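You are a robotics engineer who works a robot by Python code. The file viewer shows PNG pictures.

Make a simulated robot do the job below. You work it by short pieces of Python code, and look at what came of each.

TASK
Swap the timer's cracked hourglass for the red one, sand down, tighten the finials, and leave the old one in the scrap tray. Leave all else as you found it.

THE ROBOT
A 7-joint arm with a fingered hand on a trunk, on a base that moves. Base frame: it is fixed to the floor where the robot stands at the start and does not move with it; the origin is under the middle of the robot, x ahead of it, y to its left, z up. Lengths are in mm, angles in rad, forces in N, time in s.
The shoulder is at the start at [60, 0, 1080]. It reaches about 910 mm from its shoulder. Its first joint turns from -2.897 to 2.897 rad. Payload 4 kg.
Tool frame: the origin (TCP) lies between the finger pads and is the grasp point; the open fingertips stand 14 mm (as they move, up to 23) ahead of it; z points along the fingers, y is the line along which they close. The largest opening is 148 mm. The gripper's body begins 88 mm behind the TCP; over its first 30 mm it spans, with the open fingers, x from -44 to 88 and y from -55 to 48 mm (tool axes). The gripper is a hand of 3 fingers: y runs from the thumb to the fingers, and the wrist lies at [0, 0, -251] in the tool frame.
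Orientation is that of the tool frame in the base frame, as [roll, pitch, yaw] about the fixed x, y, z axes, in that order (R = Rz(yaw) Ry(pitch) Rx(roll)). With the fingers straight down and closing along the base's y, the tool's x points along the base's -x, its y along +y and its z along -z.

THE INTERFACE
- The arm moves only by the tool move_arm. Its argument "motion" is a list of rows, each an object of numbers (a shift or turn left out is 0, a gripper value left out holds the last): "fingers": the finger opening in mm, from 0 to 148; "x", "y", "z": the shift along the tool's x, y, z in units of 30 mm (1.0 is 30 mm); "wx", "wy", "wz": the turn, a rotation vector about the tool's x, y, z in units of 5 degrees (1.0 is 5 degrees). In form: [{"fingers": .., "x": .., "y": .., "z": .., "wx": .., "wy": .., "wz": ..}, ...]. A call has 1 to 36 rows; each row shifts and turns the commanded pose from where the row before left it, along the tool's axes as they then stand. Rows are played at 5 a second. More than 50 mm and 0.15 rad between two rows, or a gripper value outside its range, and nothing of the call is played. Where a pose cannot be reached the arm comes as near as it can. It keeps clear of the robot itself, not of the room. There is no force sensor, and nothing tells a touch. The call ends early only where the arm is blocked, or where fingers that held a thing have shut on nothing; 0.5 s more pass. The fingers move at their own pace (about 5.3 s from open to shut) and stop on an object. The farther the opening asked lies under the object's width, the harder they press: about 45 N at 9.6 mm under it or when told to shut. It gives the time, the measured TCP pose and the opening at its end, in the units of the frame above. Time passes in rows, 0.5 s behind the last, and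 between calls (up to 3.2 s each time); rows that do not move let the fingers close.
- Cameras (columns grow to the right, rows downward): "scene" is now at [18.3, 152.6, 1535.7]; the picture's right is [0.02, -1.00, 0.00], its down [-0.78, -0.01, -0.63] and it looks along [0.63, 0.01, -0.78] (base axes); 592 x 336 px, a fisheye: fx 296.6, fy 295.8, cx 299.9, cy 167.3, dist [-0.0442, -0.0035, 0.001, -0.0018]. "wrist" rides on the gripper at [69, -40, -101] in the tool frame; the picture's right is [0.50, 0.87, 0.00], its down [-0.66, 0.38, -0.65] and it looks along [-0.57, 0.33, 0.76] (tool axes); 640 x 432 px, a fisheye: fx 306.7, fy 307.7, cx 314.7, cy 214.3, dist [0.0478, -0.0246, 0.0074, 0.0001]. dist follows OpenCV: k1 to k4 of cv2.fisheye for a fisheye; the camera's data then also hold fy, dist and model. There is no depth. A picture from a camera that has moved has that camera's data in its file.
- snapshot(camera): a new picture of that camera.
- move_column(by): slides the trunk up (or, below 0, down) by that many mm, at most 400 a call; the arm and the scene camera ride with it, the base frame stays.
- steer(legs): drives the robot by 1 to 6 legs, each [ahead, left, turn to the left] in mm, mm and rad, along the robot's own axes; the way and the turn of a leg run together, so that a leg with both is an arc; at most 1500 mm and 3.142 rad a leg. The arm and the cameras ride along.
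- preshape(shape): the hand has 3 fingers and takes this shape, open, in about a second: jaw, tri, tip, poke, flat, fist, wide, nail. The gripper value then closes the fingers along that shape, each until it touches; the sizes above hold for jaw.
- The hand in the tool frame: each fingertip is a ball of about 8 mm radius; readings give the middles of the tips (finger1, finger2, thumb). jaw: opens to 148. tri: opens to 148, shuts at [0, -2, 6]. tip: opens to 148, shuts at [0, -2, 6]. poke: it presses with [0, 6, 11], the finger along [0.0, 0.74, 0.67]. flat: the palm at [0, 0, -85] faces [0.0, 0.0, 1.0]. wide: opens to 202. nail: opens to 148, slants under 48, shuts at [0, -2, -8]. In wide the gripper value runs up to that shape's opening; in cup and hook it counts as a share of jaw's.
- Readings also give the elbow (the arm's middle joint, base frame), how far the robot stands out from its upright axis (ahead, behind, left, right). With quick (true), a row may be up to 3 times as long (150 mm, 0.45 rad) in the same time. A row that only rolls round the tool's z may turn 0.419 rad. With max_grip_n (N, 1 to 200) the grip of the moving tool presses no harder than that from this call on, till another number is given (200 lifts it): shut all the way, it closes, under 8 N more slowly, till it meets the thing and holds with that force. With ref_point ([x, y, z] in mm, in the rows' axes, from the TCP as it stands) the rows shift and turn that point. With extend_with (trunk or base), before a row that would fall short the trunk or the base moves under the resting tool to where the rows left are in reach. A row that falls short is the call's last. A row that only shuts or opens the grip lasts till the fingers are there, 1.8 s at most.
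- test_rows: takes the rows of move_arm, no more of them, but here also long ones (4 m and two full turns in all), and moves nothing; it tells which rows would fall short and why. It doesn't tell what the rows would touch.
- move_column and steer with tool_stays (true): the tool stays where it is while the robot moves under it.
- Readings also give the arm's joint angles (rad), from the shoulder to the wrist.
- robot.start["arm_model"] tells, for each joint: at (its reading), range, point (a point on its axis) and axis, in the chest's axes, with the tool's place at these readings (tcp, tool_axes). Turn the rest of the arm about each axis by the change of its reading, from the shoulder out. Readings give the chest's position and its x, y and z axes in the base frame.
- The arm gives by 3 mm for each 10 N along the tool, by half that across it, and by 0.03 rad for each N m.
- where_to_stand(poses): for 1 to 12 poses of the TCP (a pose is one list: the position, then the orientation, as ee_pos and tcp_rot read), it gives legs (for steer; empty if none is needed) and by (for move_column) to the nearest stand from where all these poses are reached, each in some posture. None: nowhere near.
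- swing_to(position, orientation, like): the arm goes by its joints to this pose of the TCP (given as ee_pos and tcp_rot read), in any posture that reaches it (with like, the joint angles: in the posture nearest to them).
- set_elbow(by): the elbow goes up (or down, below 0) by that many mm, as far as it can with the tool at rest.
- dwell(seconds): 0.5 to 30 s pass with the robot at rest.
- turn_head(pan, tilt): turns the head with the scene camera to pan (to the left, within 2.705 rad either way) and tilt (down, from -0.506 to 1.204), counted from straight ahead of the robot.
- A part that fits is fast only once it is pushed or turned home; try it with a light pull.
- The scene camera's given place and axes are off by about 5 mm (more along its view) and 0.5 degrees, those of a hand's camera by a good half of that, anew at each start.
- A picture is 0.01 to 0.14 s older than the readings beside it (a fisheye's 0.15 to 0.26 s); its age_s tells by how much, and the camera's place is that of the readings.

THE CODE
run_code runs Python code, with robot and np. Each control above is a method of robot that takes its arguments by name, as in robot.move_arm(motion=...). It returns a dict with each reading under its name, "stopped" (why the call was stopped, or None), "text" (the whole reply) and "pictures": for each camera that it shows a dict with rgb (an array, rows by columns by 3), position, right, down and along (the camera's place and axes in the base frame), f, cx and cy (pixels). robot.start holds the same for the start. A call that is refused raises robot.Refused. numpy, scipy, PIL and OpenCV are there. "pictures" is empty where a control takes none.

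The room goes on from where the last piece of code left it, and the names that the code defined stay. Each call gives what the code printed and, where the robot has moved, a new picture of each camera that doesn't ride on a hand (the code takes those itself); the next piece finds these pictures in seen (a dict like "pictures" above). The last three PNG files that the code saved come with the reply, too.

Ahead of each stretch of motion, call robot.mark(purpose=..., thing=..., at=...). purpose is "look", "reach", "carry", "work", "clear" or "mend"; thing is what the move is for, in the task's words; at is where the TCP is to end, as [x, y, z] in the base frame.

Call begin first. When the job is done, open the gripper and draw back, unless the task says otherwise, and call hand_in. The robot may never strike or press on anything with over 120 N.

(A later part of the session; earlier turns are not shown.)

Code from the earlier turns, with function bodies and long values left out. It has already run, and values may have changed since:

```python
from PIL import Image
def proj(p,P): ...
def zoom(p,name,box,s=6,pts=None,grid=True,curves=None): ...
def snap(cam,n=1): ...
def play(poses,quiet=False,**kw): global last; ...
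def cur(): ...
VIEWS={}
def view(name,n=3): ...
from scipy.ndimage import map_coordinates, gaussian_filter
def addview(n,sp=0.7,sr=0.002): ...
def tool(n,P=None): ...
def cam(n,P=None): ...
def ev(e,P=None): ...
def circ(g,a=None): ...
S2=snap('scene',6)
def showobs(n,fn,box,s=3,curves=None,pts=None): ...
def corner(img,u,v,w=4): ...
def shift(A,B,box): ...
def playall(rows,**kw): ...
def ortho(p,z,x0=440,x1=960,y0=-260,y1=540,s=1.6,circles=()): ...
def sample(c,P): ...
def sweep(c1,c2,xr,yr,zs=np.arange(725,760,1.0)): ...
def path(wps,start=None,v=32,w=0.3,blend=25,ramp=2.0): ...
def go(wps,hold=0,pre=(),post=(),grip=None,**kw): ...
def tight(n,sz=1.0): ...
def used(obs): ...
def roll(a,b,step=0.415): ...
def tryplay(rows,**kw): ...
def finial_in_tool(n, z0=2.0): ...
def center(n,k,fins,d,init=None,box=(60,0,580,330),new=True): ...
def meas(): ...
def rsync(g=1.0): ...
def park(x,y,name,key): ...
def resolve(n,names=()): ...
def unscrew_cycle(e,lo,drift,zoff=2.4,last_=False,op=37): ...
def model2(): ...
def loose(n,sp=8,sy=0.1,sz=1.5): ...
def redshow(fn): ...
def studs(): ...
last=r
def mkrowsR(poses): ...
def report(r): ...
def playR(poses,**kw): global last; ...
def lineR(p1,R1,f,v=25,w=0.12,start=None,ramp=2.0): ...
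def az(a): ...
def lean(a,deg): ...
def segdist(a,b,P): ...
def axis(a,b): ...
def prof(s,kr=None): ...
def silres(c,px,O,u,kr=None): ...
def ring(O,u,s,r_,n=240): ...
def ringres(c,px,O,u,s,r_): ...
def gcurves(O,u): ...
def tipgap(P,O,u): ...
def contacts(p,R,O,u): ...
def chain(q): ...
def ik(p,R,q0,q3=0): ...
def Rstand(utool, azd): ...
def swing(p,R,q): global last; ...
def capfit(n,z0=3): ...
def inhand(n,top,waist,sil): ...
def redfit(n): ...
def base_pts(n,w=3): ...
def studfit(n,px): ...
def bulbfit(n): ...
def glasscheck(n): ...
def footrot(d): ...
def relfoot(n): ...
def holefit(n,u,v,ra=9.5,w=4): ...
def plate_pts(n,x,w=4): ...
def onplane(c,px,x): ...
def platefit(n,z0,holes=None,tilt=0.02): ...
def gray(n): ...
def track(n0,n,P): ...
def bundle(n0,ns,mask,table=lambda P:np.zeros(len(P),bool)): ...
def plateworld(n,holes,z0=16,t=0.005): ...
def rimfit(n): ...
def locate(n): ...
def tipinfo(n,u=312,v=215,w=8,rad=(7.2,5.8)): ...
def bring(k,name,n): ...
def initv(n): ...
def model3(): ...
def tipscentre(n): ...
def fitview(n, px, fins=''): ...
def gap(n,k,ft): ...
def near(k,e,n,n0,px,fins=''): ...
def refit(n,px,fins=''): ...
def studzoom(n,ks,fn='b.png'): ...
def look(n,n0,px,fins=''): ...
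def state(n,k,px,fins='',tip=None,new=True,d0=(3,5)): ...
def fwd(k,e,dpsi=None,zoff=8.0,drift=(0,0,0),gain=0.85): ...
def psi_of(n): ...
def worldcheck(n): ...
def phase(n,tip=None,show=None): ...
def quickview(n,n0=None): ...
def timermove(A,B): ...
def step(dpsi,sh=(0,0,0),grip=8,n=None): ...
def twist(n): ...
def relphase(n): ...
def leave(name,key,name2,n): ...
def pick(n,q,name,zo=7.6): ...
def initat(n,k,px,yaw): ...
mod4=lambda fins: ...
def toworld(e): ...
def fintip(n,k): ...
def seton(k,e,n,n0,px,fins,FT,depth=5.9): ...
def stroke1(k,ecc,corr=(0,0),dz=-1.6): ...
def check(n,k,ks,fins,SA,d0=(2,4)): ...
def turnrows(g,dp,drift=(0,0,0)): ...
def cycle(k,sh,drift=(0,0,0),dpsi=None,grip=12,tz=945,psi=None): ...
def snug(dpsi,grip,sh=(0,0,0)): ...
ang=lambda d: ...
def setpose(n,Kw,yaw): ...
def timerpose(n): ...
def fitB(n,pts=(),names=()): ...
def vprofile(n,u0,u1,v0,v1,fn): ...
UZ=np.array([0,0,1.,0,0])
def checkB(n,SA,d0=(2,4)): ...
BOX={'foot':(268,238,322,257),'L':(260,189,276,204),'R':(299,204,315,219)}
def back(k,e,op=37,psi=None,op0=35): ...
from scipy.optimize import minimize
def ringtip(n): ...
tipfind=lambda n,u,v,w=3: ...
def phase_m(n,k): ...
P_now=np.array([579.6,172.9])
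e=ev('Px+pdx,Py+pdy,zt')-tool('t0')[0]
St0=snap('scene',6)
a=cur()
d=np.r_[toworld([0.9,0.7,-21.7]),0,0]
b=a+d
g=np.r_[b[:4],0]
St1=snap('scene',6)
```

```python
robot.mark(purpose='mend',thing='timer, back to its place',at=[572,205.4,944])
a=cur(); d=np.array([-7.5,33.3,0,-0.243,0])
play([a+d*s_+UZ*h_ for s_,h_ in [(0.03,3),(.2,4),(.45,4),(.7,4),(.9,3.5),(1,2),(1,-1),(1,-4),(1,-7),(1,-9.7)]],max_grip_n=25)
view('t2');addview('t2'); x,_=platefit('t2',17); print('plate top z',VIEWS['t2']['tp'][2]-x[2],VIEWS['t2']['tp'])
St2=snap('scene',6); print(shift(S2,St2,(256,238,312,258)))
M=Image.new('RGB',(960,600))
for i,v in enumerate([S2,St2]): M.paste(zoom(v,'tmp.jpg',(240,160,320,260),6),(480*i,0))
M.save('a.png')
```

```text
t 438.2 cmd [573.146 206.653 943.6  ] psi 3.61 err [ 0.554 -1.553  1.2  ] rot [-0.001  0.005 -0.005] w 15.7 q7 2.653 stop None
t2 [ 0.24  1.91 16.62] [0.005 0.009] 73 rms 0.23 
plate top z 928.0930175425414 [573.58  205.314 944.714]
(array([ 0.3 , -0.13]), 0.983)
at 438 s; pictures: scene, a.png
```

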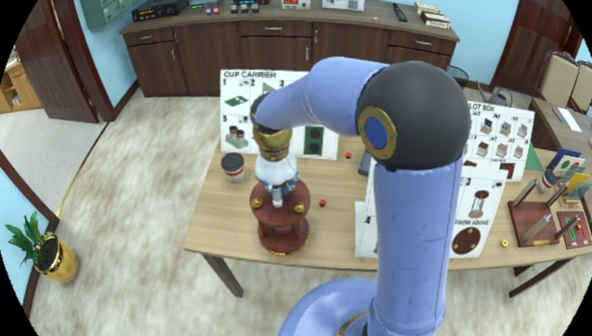

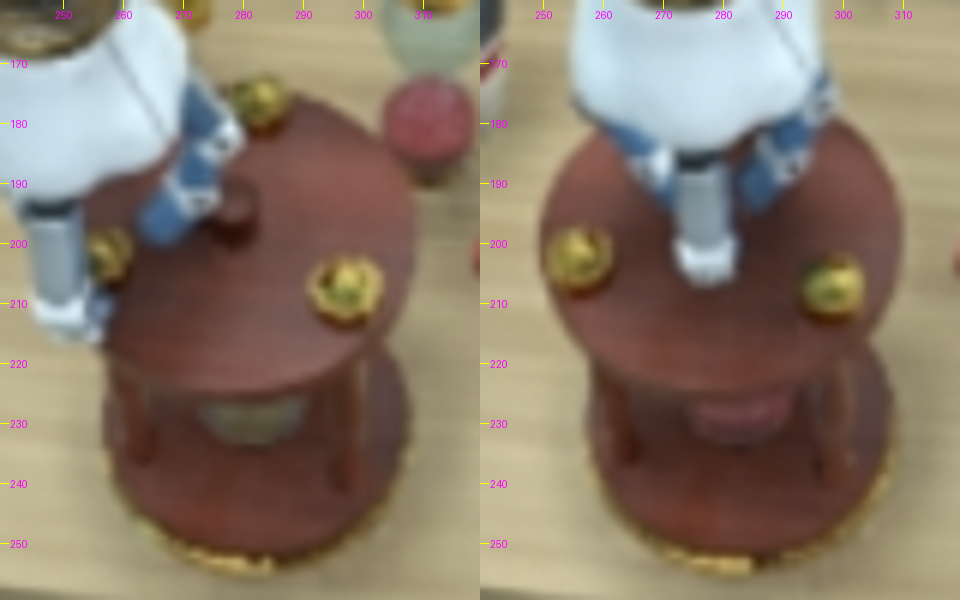

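```python
a=cur(); robot.mark(purpose='clear',thing='timer',at=[430,300,1050])
play([np.r_[a[:4],36]])
go([[a[0],a[1],1005,a[3],48],[430,300,1050,1.2,48]],hold=0)
view('u0',6);addview('u0'); Su=snap('scene',6)
Image.fromarray(VIEWS['u0']['rgb']).resize((1440,972),Image.BICUBIC).save('a.png')
M=Image.new('RGB',(1440,1320))
for i,v in enumerate([S2,Su]): M.paste(zoom(v,'tmp.jpg',(112,60,592,280),3),(0,660*i))
M.save('b.png')
```

```text
t 439.4 cmd [573.146 206.653 943.6  ] psi 3.61 err [ 0.754 -2.553 -0.4  ] rot [-0.002 -0.001 -0.003] w 37.3 q7 2.653 stop None
t 442.3 cmd [ 430.  300. 1050.] psi 1.20 err [ 2.4 -0.1  0.1] rot [-0.004 -0.002 -0.005] w 49.2 q7 0.644 stop None
at 442 s; pictures: scene, a.png, b.png
```

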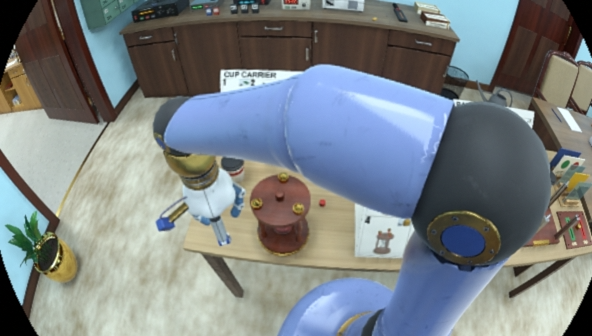

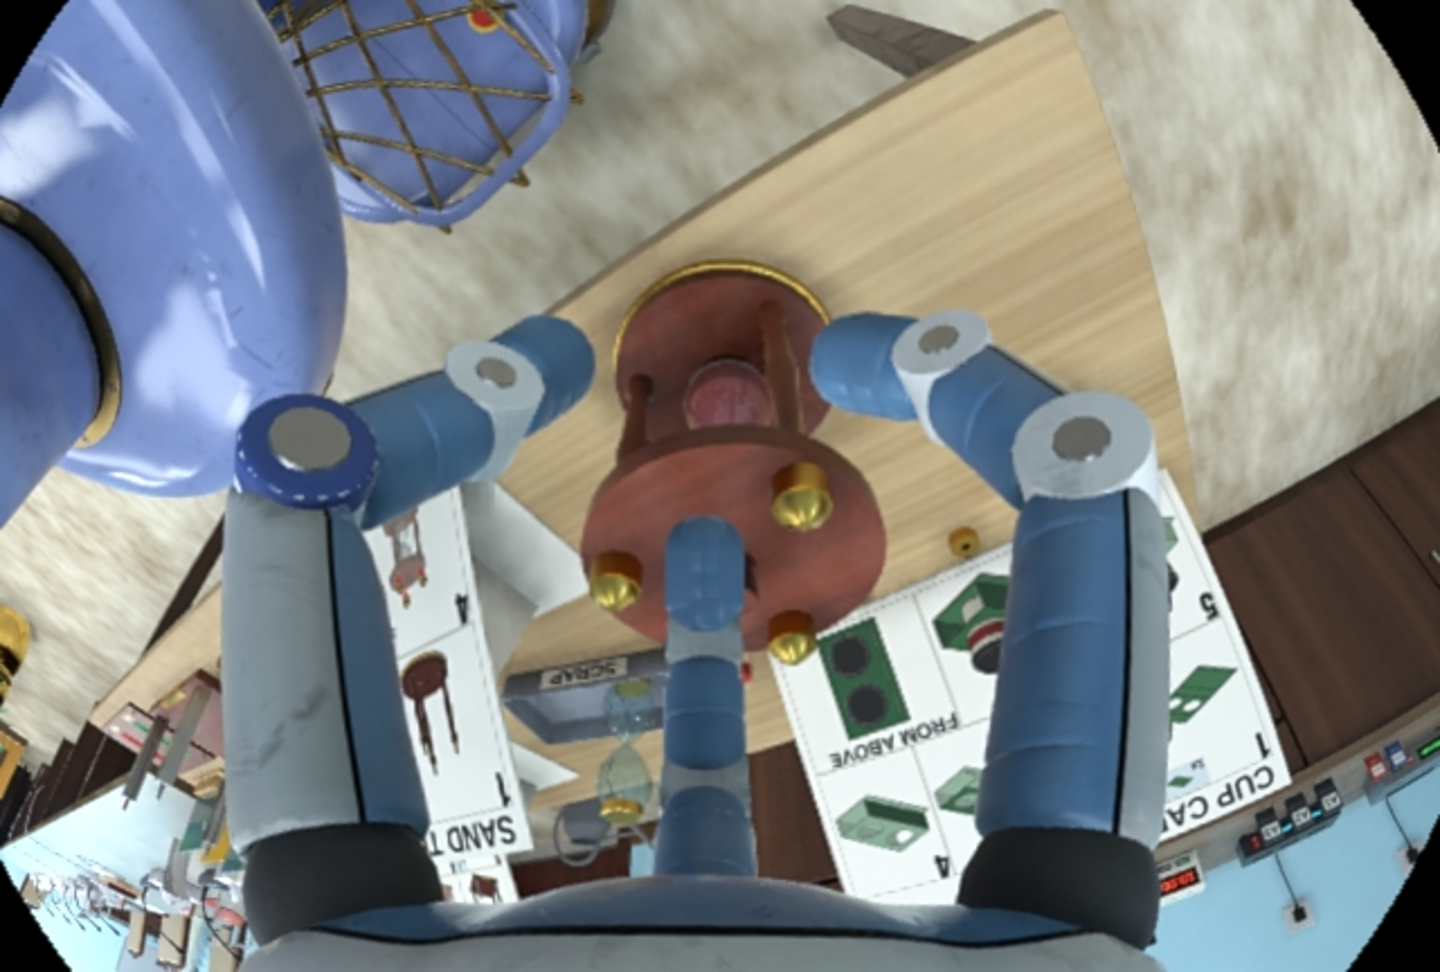

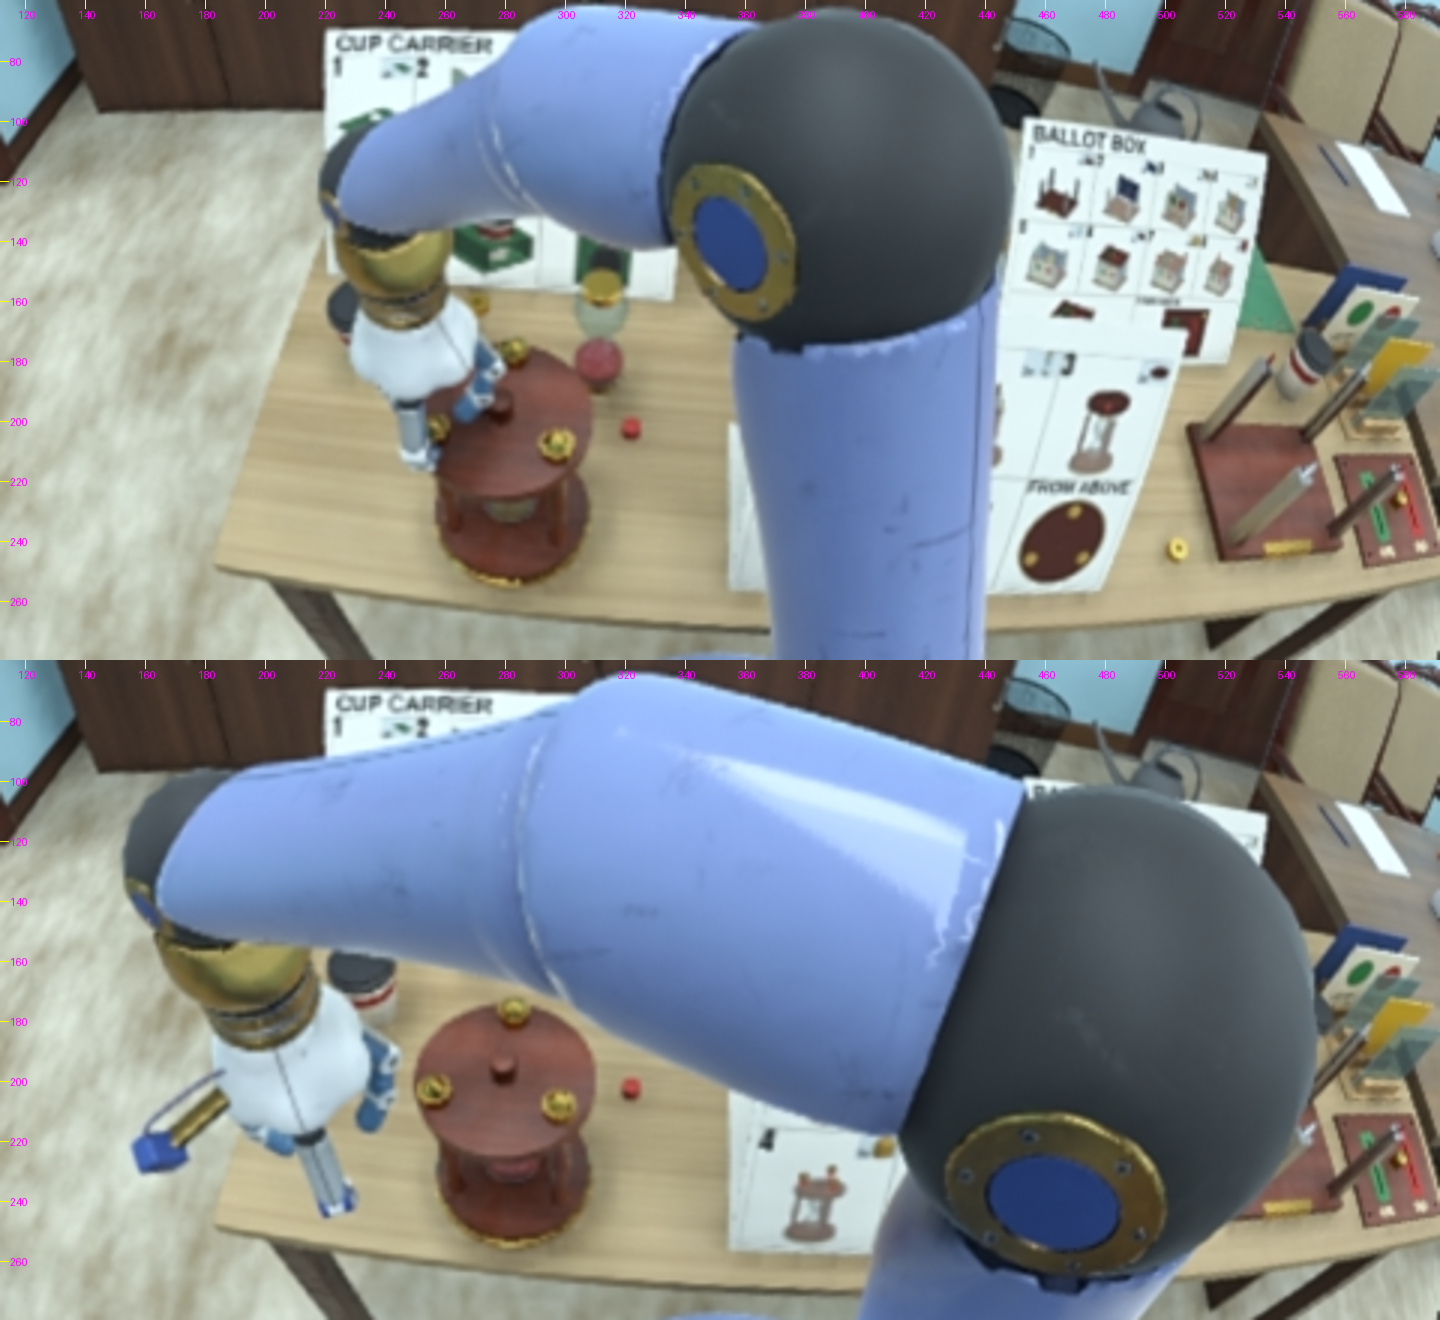

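```python
setpose('u0',np.array([572.5,203.5]),0.0); fitB('u0'); print(timerpose('u0'))
M=Image.new('RGB',(1600,1080))
M.paste(zoom(cam('u0'),'tmp.jpg',(250,120,400,300),6,curves=[circ(ev('%sx,%sy,zt,rf'%(k,k))) for k in 'LRB']).rotate(180),(0,0))
M.paste(zoom(cam('u0'),'tmp.jpg',(215,280,315,380),7).rotate(180),(900,0)); M.save('a.png')
M=Image.new('RGB',(1500,700))
M.paste(zoom(VIEWS['h4'],'tmp.jpg',(30,180,130,320),5),(0,0)); M.paste(zoom(VIEWS['o9'],'tmp.jpg',(260,60,360,200),5),(500,0)); M.paste(zoom(VIEWS['u0'],'tmp.jpg',(298,145,348,215),10),(1000,0)); M.save('b.png')
```

```text
u0 [ 438.72   299.387 1048.491] [ 6.697  0.316 -1.119] [ 0.003  0.002 -0.013] sd [0.69 0.83 0.69] {}
({'P': array([566.5, 206.8]), 'L': array([544.2, 258.9]), 'R': array([532.6, 161.8]), 'B': array([622.5, 200. ])}, np.float64(-0.013097993415158746))
at 442 s; pictures: a.png, b.png
```

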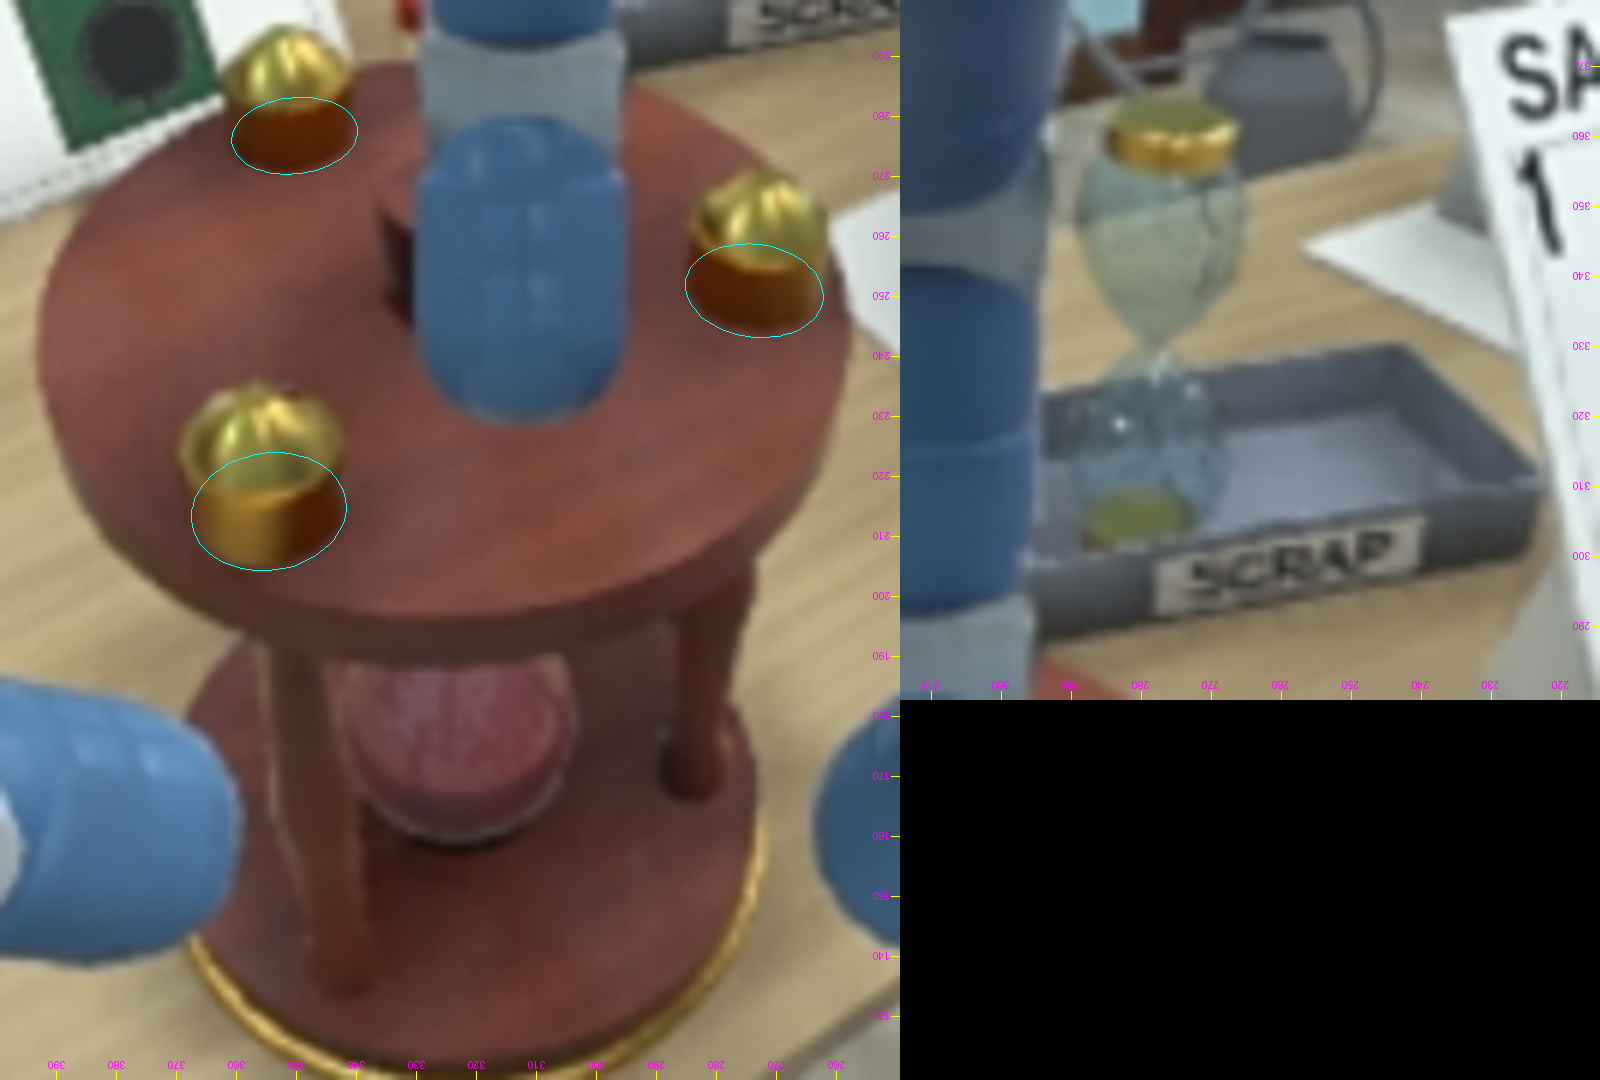

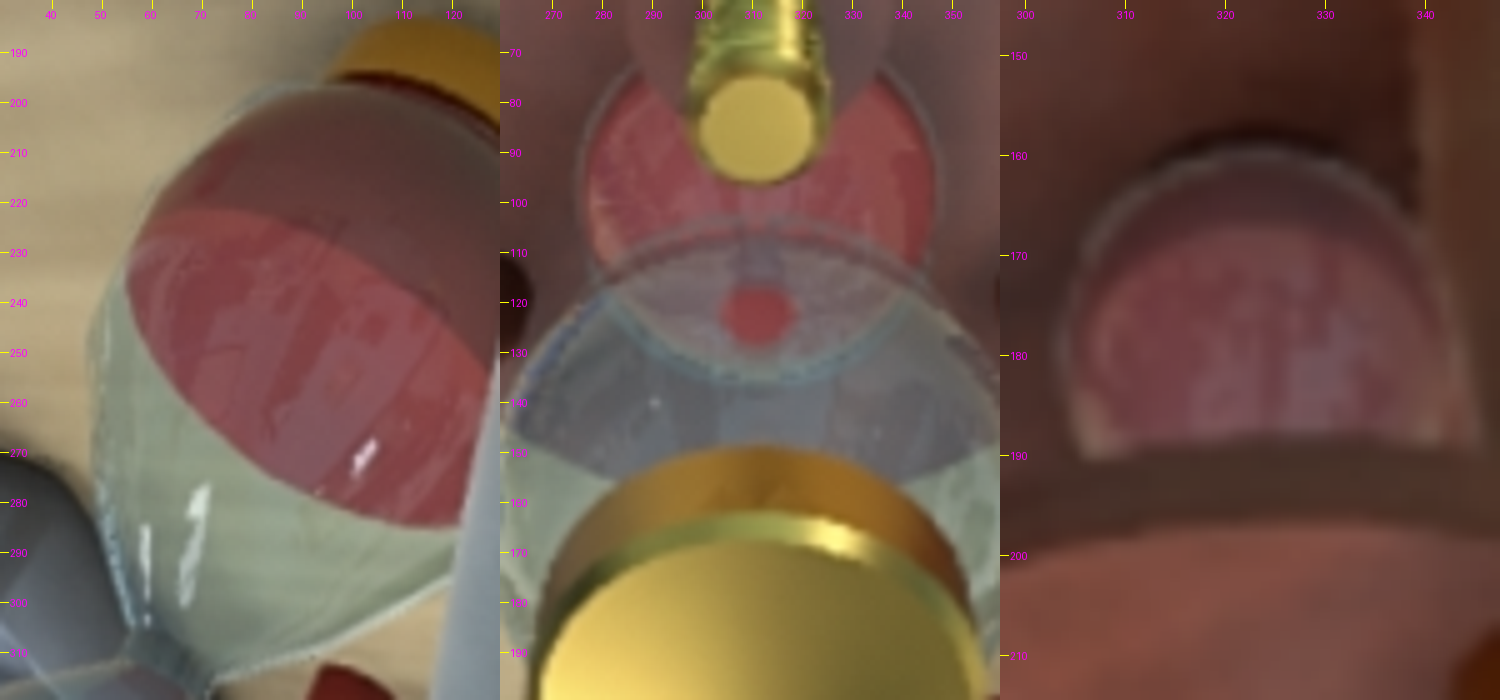

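Request:
hand_in()

```text
Handed in.
```

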